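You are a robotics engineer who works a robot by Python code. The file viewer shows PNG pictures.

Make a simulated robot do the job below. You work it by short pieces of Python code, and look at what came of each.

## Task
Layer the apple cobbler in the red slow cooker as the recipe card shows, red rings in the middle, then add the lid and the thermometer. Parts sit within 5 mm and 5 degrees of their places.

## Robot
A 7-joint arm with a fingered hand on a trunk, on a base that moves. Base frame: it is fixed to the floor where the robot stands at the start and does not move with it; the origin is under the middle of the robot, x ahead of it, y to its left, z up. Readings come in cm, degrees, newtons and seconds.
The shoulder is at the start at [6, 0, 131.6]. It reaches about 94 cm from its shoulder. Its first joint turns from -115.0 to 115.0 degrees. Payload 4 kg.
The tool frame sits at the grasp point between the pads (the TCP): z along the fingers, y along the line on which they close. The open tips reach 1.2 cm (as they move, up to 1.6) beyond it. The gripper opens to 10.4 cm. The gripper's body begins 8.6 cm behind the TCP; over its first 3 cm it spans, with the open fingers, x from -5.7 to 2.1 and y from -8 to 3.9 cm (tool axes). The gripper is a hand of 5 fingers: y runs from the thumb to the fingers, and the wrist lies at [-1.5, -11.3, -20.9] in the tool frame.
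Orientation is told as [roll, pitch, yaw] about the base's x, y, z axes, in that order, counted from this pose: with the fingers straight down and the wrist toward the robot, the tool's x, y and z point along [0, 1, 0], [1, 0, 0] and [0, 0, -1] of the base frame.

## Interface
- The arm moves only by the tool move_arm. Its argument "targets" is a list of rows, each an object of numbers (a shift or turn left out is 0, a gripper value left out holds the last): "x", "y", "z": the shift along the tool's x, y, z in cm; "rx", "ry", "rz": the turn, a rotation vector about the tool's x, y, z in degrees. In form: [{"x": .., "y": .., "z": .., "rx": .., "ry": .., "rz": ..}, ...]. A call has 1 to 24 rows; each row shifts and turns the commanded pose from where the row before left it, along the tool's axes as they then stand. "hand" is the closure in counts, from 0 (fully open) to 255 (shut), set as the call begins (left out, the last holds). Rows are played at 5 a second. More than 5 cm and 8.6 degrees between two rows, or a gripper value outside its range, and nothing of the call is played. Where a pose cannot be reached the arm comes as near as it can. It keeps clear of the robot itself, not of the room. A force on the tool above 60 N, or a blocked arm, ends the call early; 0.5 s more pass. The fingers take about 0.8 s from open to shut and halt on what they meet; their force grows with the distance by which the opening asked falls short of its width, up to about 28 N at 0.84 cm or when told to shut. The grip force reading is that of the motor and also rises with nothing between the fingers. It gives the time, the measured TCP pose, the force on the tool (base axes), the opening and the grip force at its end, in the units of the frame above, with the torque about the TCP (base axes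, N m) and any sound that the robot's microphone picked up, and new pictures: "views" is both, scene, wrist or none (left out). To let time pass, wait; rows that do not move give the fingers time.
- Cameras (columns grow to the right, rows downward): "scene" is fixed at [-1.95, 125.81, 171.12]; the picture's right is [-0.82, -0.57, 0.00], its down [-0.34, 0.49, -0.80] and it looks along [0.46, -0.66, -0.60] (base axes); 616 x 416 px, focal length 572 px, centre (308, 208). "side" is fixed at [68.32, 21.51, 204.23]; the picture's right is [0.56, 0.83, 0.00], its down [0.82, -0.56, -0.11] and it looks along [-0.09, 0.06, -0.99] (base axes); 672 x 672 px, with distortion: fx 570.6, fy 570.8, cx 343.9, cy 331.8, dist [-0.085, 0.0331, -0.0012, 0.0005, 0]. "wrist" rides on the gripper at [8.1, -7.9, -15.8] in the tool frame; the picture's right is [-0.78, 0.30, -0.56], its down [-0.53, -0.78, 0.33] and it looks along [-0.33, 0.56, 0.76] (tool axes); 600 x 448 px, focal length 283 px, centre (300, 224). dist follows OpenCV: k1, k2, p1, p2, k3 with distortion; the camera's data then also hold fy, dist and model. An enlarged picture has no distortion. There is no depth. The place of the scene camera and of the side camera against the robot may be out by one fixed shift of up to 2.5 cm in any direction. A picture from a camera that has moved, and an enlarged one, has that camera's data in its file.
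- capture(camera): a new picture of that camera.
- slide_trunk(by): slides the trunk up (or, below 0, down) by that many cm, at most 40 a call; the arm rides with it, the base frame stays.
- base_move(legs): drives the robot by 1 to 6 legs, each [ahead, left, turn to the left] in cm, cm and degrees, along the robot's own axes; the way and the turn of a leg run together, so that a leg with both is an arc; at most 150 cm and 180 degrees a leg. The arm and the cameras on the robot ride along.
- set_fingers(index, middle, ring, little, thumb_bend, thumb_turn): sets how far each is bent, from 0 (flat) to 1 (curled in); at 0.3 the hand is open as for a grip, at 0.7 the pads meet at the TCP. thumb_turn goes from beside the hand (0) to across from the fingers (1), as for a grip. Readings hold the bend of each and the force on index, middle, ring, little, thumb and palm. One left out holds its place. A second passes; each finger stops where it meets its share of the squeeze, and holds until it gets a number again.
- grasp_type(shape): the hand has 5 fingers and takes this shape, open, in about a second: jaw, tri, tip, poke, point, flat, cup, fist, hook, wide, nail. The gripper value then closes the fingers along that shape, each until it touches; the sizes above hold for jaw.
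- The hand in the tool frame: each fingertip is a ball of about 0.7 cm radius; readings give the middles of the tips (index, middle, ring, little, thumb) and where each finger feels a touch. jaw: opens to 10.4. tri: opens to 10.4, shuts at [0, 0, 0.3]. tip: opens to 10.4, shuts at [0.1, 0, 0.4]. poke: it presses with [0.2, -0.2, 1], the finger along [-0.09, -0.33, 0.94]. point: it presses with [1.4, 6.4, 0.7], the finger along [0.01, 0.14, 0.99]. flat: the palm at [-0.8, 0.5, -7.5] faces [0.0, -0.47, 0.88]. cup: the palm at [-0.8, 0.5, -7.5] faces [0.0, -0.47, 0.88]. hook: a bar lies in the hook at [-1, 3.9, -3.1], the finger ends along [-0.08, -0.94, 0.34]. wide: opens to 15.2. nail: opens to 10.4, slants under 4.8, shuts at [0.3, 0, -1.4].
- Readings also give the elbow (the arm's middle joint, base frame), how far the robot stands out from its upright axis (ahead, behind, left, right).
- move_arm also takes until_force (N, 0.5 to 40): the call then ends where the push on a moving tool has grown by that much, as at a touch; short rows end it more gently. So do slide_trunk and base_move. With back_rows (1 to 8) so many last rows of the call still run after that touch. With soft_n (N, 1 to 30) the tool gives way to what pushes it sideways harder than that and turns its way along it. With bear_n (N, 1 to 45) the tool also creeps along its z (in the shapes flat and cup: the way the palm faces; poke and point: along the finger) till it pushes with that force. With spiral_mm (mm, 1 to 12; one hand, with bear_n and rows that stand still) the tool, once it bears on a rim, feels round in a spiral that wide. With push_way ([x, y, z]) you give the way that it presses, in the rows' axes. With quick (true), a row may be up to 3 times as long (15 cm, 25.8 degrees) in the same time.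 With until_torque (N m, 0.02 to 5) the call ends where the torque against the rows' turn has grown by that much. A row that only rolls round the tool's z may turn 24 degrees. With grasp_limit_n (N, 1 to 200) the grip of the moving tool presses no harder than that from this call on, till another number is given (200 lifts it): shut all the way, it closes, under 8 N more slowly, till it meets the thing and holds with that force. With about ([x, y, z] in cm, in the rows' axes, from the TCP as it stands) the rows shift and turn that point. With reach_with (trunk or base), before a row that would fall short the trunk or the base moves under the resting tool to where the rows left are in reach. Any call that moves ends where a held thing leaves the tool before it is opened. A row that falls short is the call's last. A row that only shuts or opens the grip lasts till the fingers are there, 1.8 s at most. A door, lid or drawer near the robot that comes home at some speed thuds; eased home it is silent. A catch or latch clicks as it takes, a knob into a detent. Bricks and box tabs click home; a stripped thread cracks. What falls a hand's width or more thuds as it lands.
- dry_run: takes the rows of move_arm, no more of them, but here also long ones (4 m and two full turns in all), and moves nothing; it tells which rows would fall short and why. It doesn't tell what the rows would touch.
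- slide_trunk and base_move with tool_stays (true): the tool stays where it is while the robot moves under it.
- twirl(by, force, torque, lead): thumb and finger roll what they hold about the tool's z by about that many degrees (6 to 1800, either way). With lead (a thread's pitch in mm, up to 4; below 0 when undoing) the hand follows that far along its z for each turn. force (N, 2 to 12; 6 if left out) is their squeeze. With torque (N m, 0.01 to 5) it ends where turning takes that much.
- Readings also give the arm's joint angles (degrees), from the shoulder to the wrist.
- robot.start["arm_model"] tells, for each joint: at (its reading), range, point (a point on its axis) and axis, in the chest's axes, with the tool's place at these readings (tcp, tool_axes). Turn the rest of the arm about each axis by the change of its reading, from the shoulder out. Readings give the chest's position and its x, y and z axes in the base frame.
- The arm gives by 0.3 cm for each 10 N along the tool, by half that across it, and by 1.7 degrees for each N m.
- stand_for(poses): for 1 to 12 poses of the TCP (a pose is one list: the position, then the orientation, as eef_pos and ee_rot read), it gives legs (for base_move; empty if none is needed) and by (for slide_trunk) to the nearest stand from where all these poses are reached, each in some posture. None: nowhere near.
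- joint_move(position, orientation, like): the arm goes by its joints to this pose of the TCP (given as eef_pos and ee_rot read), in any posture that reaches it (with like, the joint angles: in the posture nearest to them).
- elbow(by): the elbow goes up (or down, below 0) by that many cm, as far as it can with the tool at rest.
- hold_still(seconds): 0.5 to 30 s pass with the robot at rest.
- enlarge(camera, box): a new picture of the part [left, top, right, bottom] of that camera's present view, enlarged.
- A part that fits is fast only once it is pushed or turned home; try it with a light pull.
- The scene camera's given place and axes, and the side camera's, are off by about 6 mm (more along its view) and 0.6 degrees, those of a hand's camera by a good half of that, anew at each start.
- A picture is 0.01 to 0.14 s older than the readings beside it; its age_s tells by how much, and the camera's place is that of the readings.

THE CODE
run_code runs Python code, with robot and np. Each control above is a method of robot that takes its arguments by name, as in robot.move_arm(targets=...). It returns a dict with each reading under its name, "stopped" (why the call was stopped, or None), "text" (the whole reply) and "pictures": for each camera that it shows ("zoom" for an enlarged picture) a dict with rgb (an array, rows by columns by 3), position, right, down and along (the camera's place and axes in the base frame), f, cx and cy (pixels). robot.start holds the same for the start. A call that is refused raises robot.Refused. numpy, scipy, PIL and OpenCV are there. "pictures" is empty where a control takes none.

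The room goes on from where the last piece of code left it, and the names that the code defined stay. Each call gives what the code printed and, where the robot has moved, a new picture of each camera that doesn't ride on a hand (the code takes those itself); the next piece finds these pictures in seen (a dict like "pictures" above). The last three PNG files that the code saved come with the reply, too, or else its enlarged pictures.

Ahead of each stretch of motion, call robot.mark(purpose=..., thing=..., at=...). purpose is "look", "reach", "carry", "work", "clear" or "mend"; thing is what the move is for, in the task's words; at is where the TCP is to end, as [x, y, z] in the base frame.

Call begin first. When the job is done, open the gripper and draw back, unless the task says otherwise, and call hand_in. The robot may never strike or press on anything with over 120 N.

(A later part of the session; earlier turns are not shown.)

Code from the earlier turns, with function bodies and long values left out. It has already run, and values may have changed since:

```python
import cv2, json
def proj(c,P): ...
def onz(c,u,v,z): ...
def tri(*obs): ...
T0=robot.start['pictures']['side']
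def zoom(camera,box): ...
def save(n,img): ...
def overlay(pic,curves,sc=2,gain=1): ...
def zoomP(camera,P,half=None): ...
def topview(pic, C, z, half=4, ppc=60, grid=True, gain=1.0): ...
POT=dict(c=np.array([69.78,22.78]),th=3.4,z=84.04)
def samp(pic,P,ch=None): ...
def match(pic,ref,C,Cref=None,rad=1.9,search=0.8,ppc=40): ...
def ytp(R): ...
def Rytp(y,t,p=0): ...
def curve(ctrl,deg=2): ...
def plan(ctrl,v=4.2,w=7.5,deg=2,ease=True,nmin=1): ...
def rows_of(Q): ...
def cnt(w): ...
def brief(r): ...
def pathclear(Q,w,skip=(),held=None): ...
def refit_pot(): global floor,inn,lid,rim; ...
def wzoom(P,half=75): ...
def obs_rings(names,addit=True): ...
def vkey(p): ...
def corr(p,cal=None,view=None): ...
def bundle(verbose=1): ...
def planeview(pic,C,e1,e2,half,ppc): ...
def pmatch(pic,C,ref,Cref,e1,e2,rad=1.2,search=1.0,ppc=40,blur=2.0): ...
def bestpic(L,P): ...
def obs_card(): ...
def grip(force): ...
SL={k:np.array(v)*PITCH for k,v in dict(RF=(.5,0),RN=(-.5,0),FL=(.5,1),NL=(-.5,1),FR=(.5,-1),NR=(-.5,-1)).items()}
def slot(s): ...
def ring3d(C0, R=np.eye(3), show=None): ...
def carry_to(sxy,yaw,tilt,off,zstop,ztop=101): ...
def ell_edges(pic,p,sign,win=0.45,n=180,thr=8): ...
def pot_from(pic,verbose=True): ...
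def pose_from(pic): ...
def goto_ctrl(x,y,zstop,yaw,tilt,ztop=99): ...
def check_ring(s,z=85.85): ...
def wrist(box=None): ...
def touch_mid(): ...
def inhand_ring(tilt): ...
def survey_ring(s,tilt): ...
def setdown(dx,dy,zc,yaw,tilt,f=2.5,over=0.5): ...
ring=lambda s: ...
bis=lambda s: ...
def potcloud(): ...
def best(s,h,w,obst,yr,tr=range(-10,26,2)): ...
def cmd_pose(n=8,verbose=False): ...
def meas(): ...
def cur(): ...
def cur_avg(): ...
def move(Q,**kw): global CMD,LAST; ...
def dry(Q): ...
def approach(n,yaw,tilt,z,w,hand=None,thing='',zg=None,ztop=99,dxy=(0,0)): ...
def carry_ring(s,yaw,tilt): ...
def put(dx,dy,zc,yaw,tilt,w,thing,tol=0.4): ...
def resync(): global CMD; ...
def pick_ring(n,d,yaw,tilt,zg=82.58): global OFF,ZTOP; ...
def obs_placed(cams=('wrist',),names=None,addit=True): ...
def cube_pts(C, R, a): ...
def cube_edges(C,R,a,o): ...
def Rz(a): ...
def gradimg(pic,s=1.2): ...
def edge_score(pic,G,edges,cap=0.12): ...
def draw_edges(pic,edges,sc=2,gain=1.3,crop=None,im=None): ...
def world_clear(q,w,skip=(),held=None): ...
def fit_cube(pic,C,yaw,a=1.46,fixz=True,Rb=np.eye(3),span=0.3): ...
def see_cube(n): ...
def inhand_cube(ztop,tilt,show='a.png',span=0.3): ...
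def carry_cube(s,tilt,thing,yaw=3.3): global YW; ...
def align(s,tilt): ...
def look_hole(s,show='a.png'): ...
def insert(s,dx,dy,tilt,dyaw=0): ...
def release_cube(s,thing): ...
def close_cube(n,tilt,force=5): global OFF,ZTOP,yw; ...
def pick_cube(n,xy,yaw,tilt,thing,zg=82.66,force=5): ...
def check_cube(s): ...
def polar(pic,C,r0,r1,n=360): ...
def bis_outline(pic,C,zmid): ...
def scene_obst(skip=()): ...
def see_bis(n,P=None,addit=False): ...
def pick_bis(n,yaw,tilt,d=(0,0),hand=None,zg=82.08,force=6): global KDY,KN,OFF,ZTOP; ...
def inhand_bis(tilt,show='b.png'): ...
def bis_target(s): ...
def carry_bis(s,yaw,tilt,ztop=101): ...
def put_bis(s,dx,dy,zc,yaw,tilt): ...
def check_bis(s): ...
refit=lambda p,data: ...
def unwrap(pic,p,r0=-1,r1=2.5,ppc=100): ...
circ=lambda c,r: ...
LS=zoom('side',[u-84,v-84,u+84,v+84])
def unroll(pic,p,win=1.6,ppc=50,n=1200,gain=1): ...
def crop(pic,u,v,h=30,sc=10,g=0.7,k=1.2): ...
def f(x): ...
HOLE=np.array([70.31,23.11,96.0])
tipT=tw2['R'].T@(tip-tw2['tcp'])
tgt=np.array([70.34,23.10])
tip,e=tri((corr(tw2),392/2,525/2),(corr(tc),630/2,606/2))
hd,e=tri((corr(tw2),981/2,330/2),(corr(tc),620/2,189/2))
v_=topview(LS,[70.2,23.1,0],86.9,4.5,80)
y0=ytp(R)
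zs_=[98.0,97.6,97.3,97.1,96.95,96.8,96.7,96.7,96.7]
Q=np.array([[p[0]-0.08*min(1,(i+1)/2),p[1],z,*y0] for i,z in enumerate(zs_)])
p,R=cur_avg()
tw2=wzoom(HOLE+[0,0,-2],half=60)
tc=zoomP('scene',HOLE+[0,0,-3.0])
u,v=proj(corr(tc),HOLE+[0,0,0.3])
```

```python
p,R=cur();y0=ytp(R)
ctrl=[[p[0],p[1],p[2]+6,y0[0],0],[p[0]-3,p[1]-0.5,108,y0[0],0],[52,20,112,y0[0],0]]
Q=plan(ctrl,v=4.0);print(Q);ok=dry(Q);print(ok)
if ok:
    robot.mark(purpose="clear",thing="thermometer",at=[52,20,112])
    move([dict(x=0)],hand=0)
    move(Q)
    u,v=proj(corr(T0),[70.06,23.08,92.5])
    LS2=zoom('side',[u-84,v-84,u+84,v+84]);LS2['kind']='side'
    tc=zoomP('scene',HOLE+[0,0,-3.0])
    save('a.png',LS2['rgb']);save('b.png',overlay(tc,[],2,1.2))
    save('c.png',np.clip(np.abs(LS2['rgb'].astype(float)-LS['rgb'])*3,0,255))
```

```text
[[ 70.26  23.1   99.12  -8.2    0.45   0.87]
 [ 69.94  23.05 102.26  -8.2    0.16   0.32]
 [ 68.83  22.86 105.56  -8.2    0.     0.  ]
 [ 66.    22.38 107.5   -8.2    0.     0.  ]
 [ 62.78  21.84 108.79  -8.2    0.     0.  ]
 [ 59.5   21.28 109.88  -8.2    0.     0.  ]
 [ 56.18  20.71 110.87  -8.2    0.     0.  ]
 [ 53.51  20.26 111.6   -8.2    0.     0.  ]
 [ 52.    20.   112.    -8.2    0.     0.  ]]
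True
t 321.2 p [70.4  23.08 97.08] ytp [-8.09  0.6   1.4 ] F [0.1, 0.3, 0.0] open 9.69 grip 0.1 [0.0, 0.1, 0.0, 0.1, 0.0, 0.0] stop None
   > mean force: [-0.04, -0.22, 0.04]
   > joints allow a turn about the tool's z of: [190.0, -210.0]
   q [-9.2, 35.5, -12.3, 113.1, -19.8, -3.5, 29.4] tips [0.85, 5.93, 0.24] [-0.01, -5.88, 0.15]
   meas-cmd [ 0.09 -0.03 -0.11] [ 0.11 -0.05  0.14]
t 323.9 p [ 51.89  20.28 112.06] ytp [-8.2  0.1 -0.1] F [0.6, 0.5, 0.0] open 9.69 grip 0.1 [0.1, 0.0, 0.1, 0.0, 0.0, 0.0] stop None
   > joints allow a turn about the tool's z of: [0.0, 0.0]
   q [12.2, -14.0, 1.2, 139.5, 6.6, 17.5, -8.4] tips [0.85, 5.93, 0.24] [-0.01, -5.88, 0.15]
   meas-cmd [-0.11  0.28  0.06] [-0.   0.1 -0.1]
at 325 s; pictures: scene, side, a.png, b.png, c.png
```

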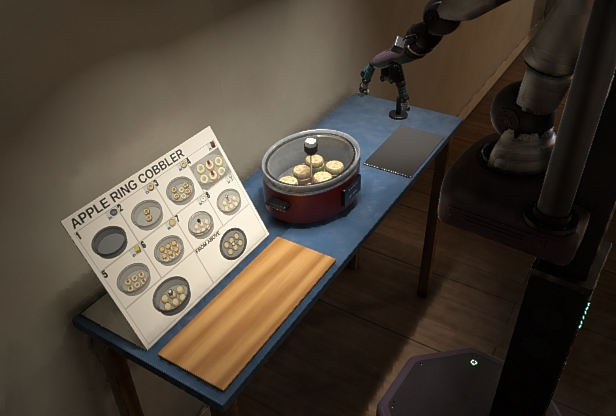

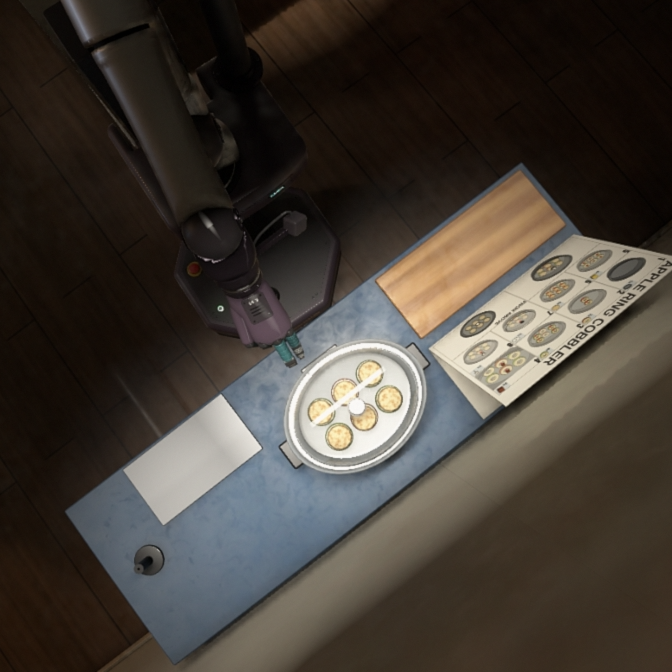

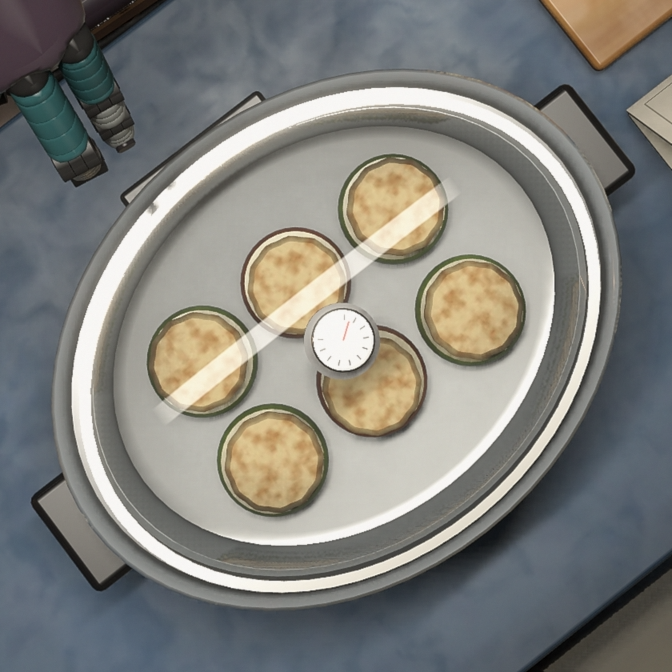

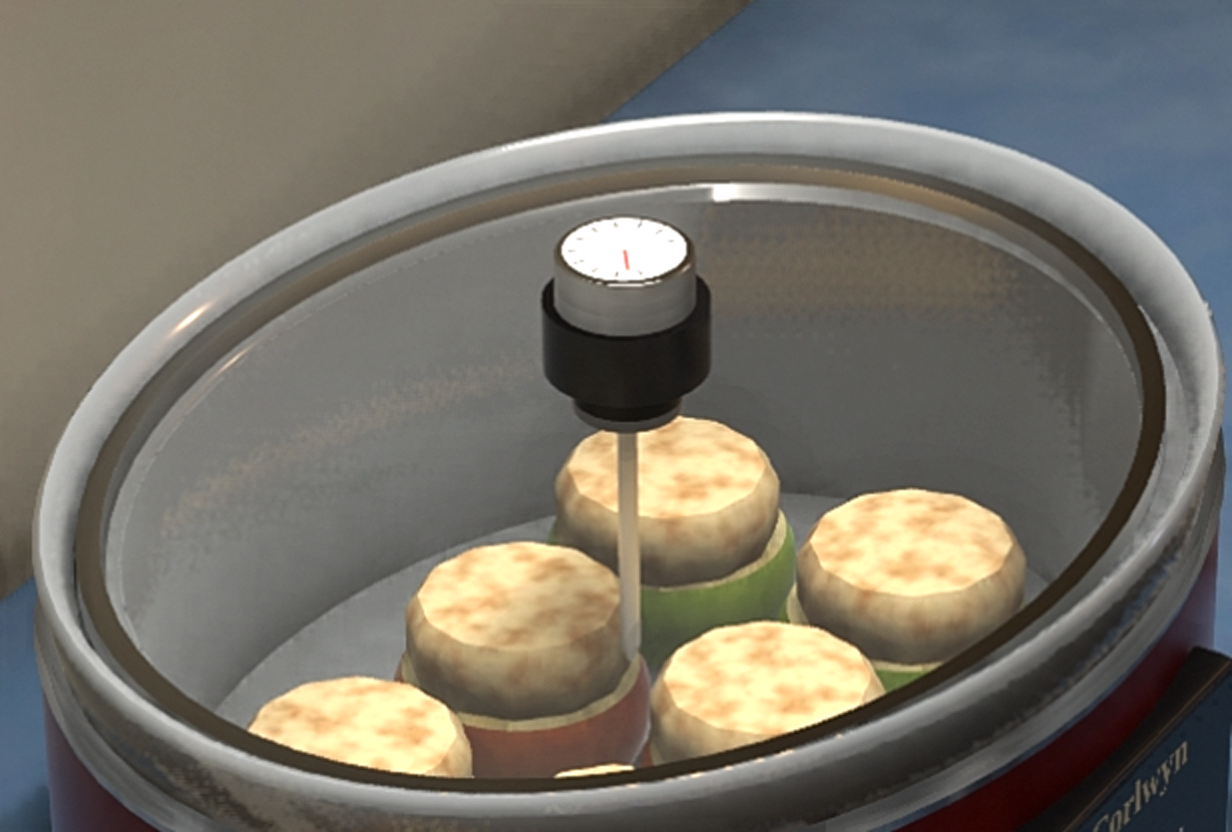

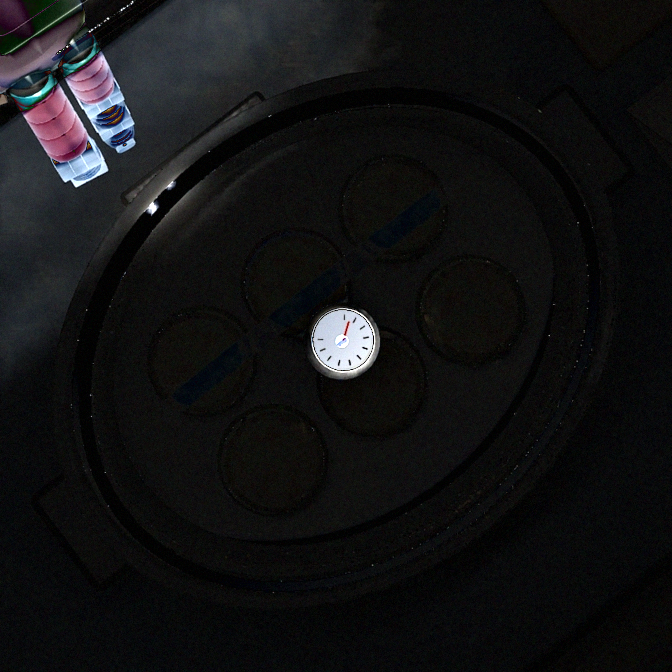

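```python
hd,e=tri((corr(LS2),343,339.5),(corr(tc),625/2,249/2));print('head',hd,e,'off crock centre',hd[:2]-POT['c'],'head bottom',hd[2]-1.25)
a=onz(corr(LS2),343,339.5,hd[2]);b=onz(corr(LS2),348.5,321,hd[2]);print('needle',np.degrees(np.arctan2(*(b-a)[1::-1]))-POT['th'])
for s in SL:
    try: check_bis(s)
    except Exception as ex: print(s,ex)
z1=zoom('scene',[200,215,268,262]);save('a.png',cv2.resize(z1['rgb'],None,fx=2,fy=2,interpolation=cv2.INTER_CUBIC))
z2_=zoom('side',[450,295,506,351]);save('b.png',z2_['rgb'])
save('c.png',topview(LS2,[*POT['c'],0],87,16,25,grid=False))
```

```text
head [70.24 23.19 97.24] [0.01, 0.01] off crock centre [0.17 0.11] head bottom 95.98760050980323
needle 125.38298992374486
RF biscuit err [ 0.05 -0.2 ] off ring [ 0.19 -0.22] flute turn 4.0 0.15
RN biscuit err [-0.07  0.01] off ring [ 0.07 -0.  ] flute turn 2.0 0.17
FL biscuit err [ 0.14 -0.01] off ring [-0.01  0.06] flute turn -0.0 0.92
NL biscuit err [-0.11  0.07] off ring [-0.05  0.07] flute turn 1.0 0.26
FR biscuit err [-0.04  0.  ] off ring [0.02 0.11] flute turn -0.0 0.94
NR biscuit err [0.28 0.03] off ring [ 0.19 -0.05] flute turn -8.0 0.39
at 338 s; pictures: a.png, b.png, c.png
```

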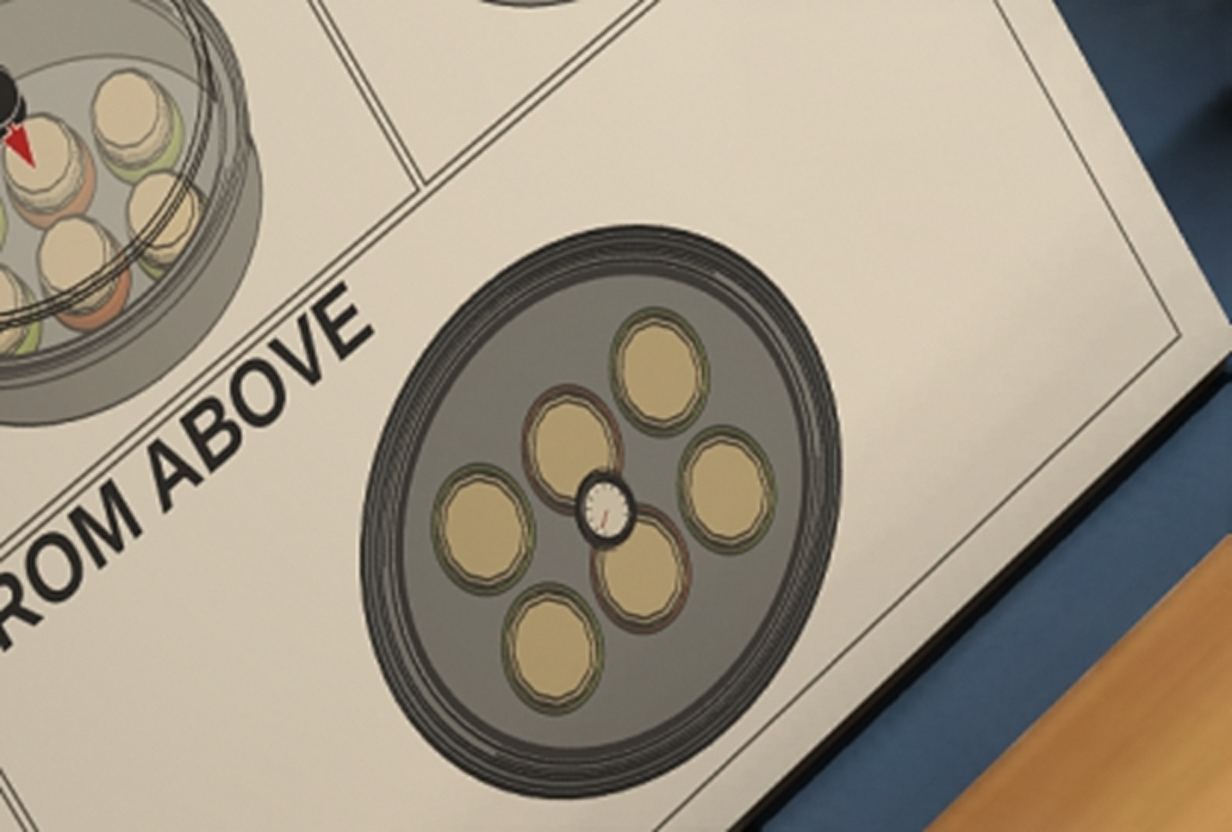

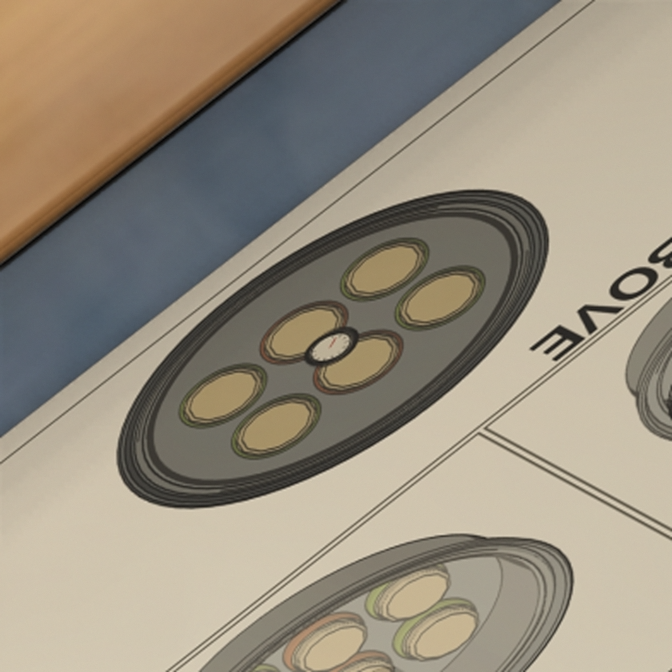

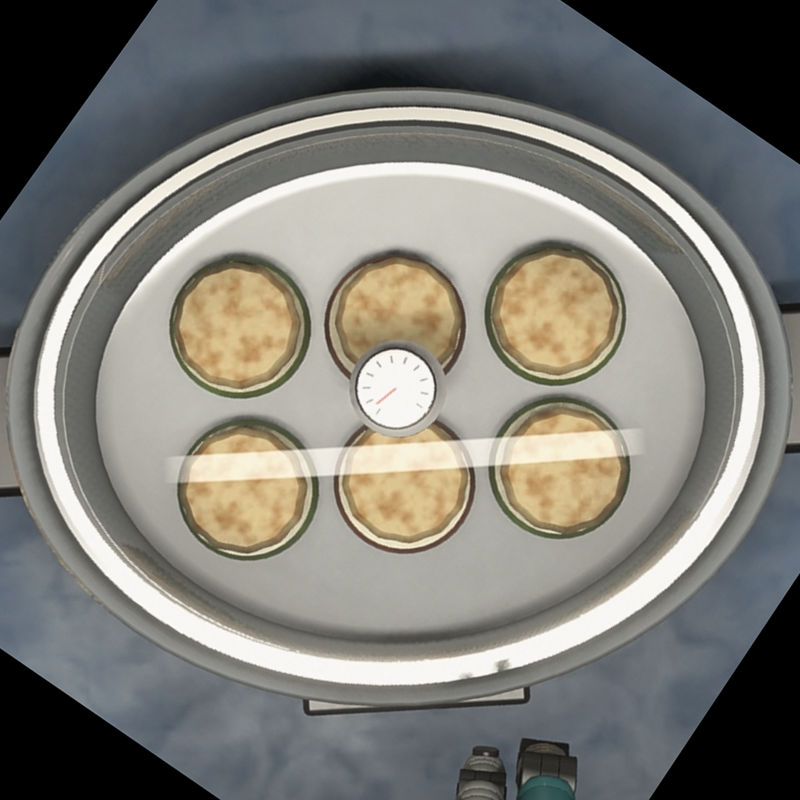

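Request:
hand_in()

```text
Handed in.
```

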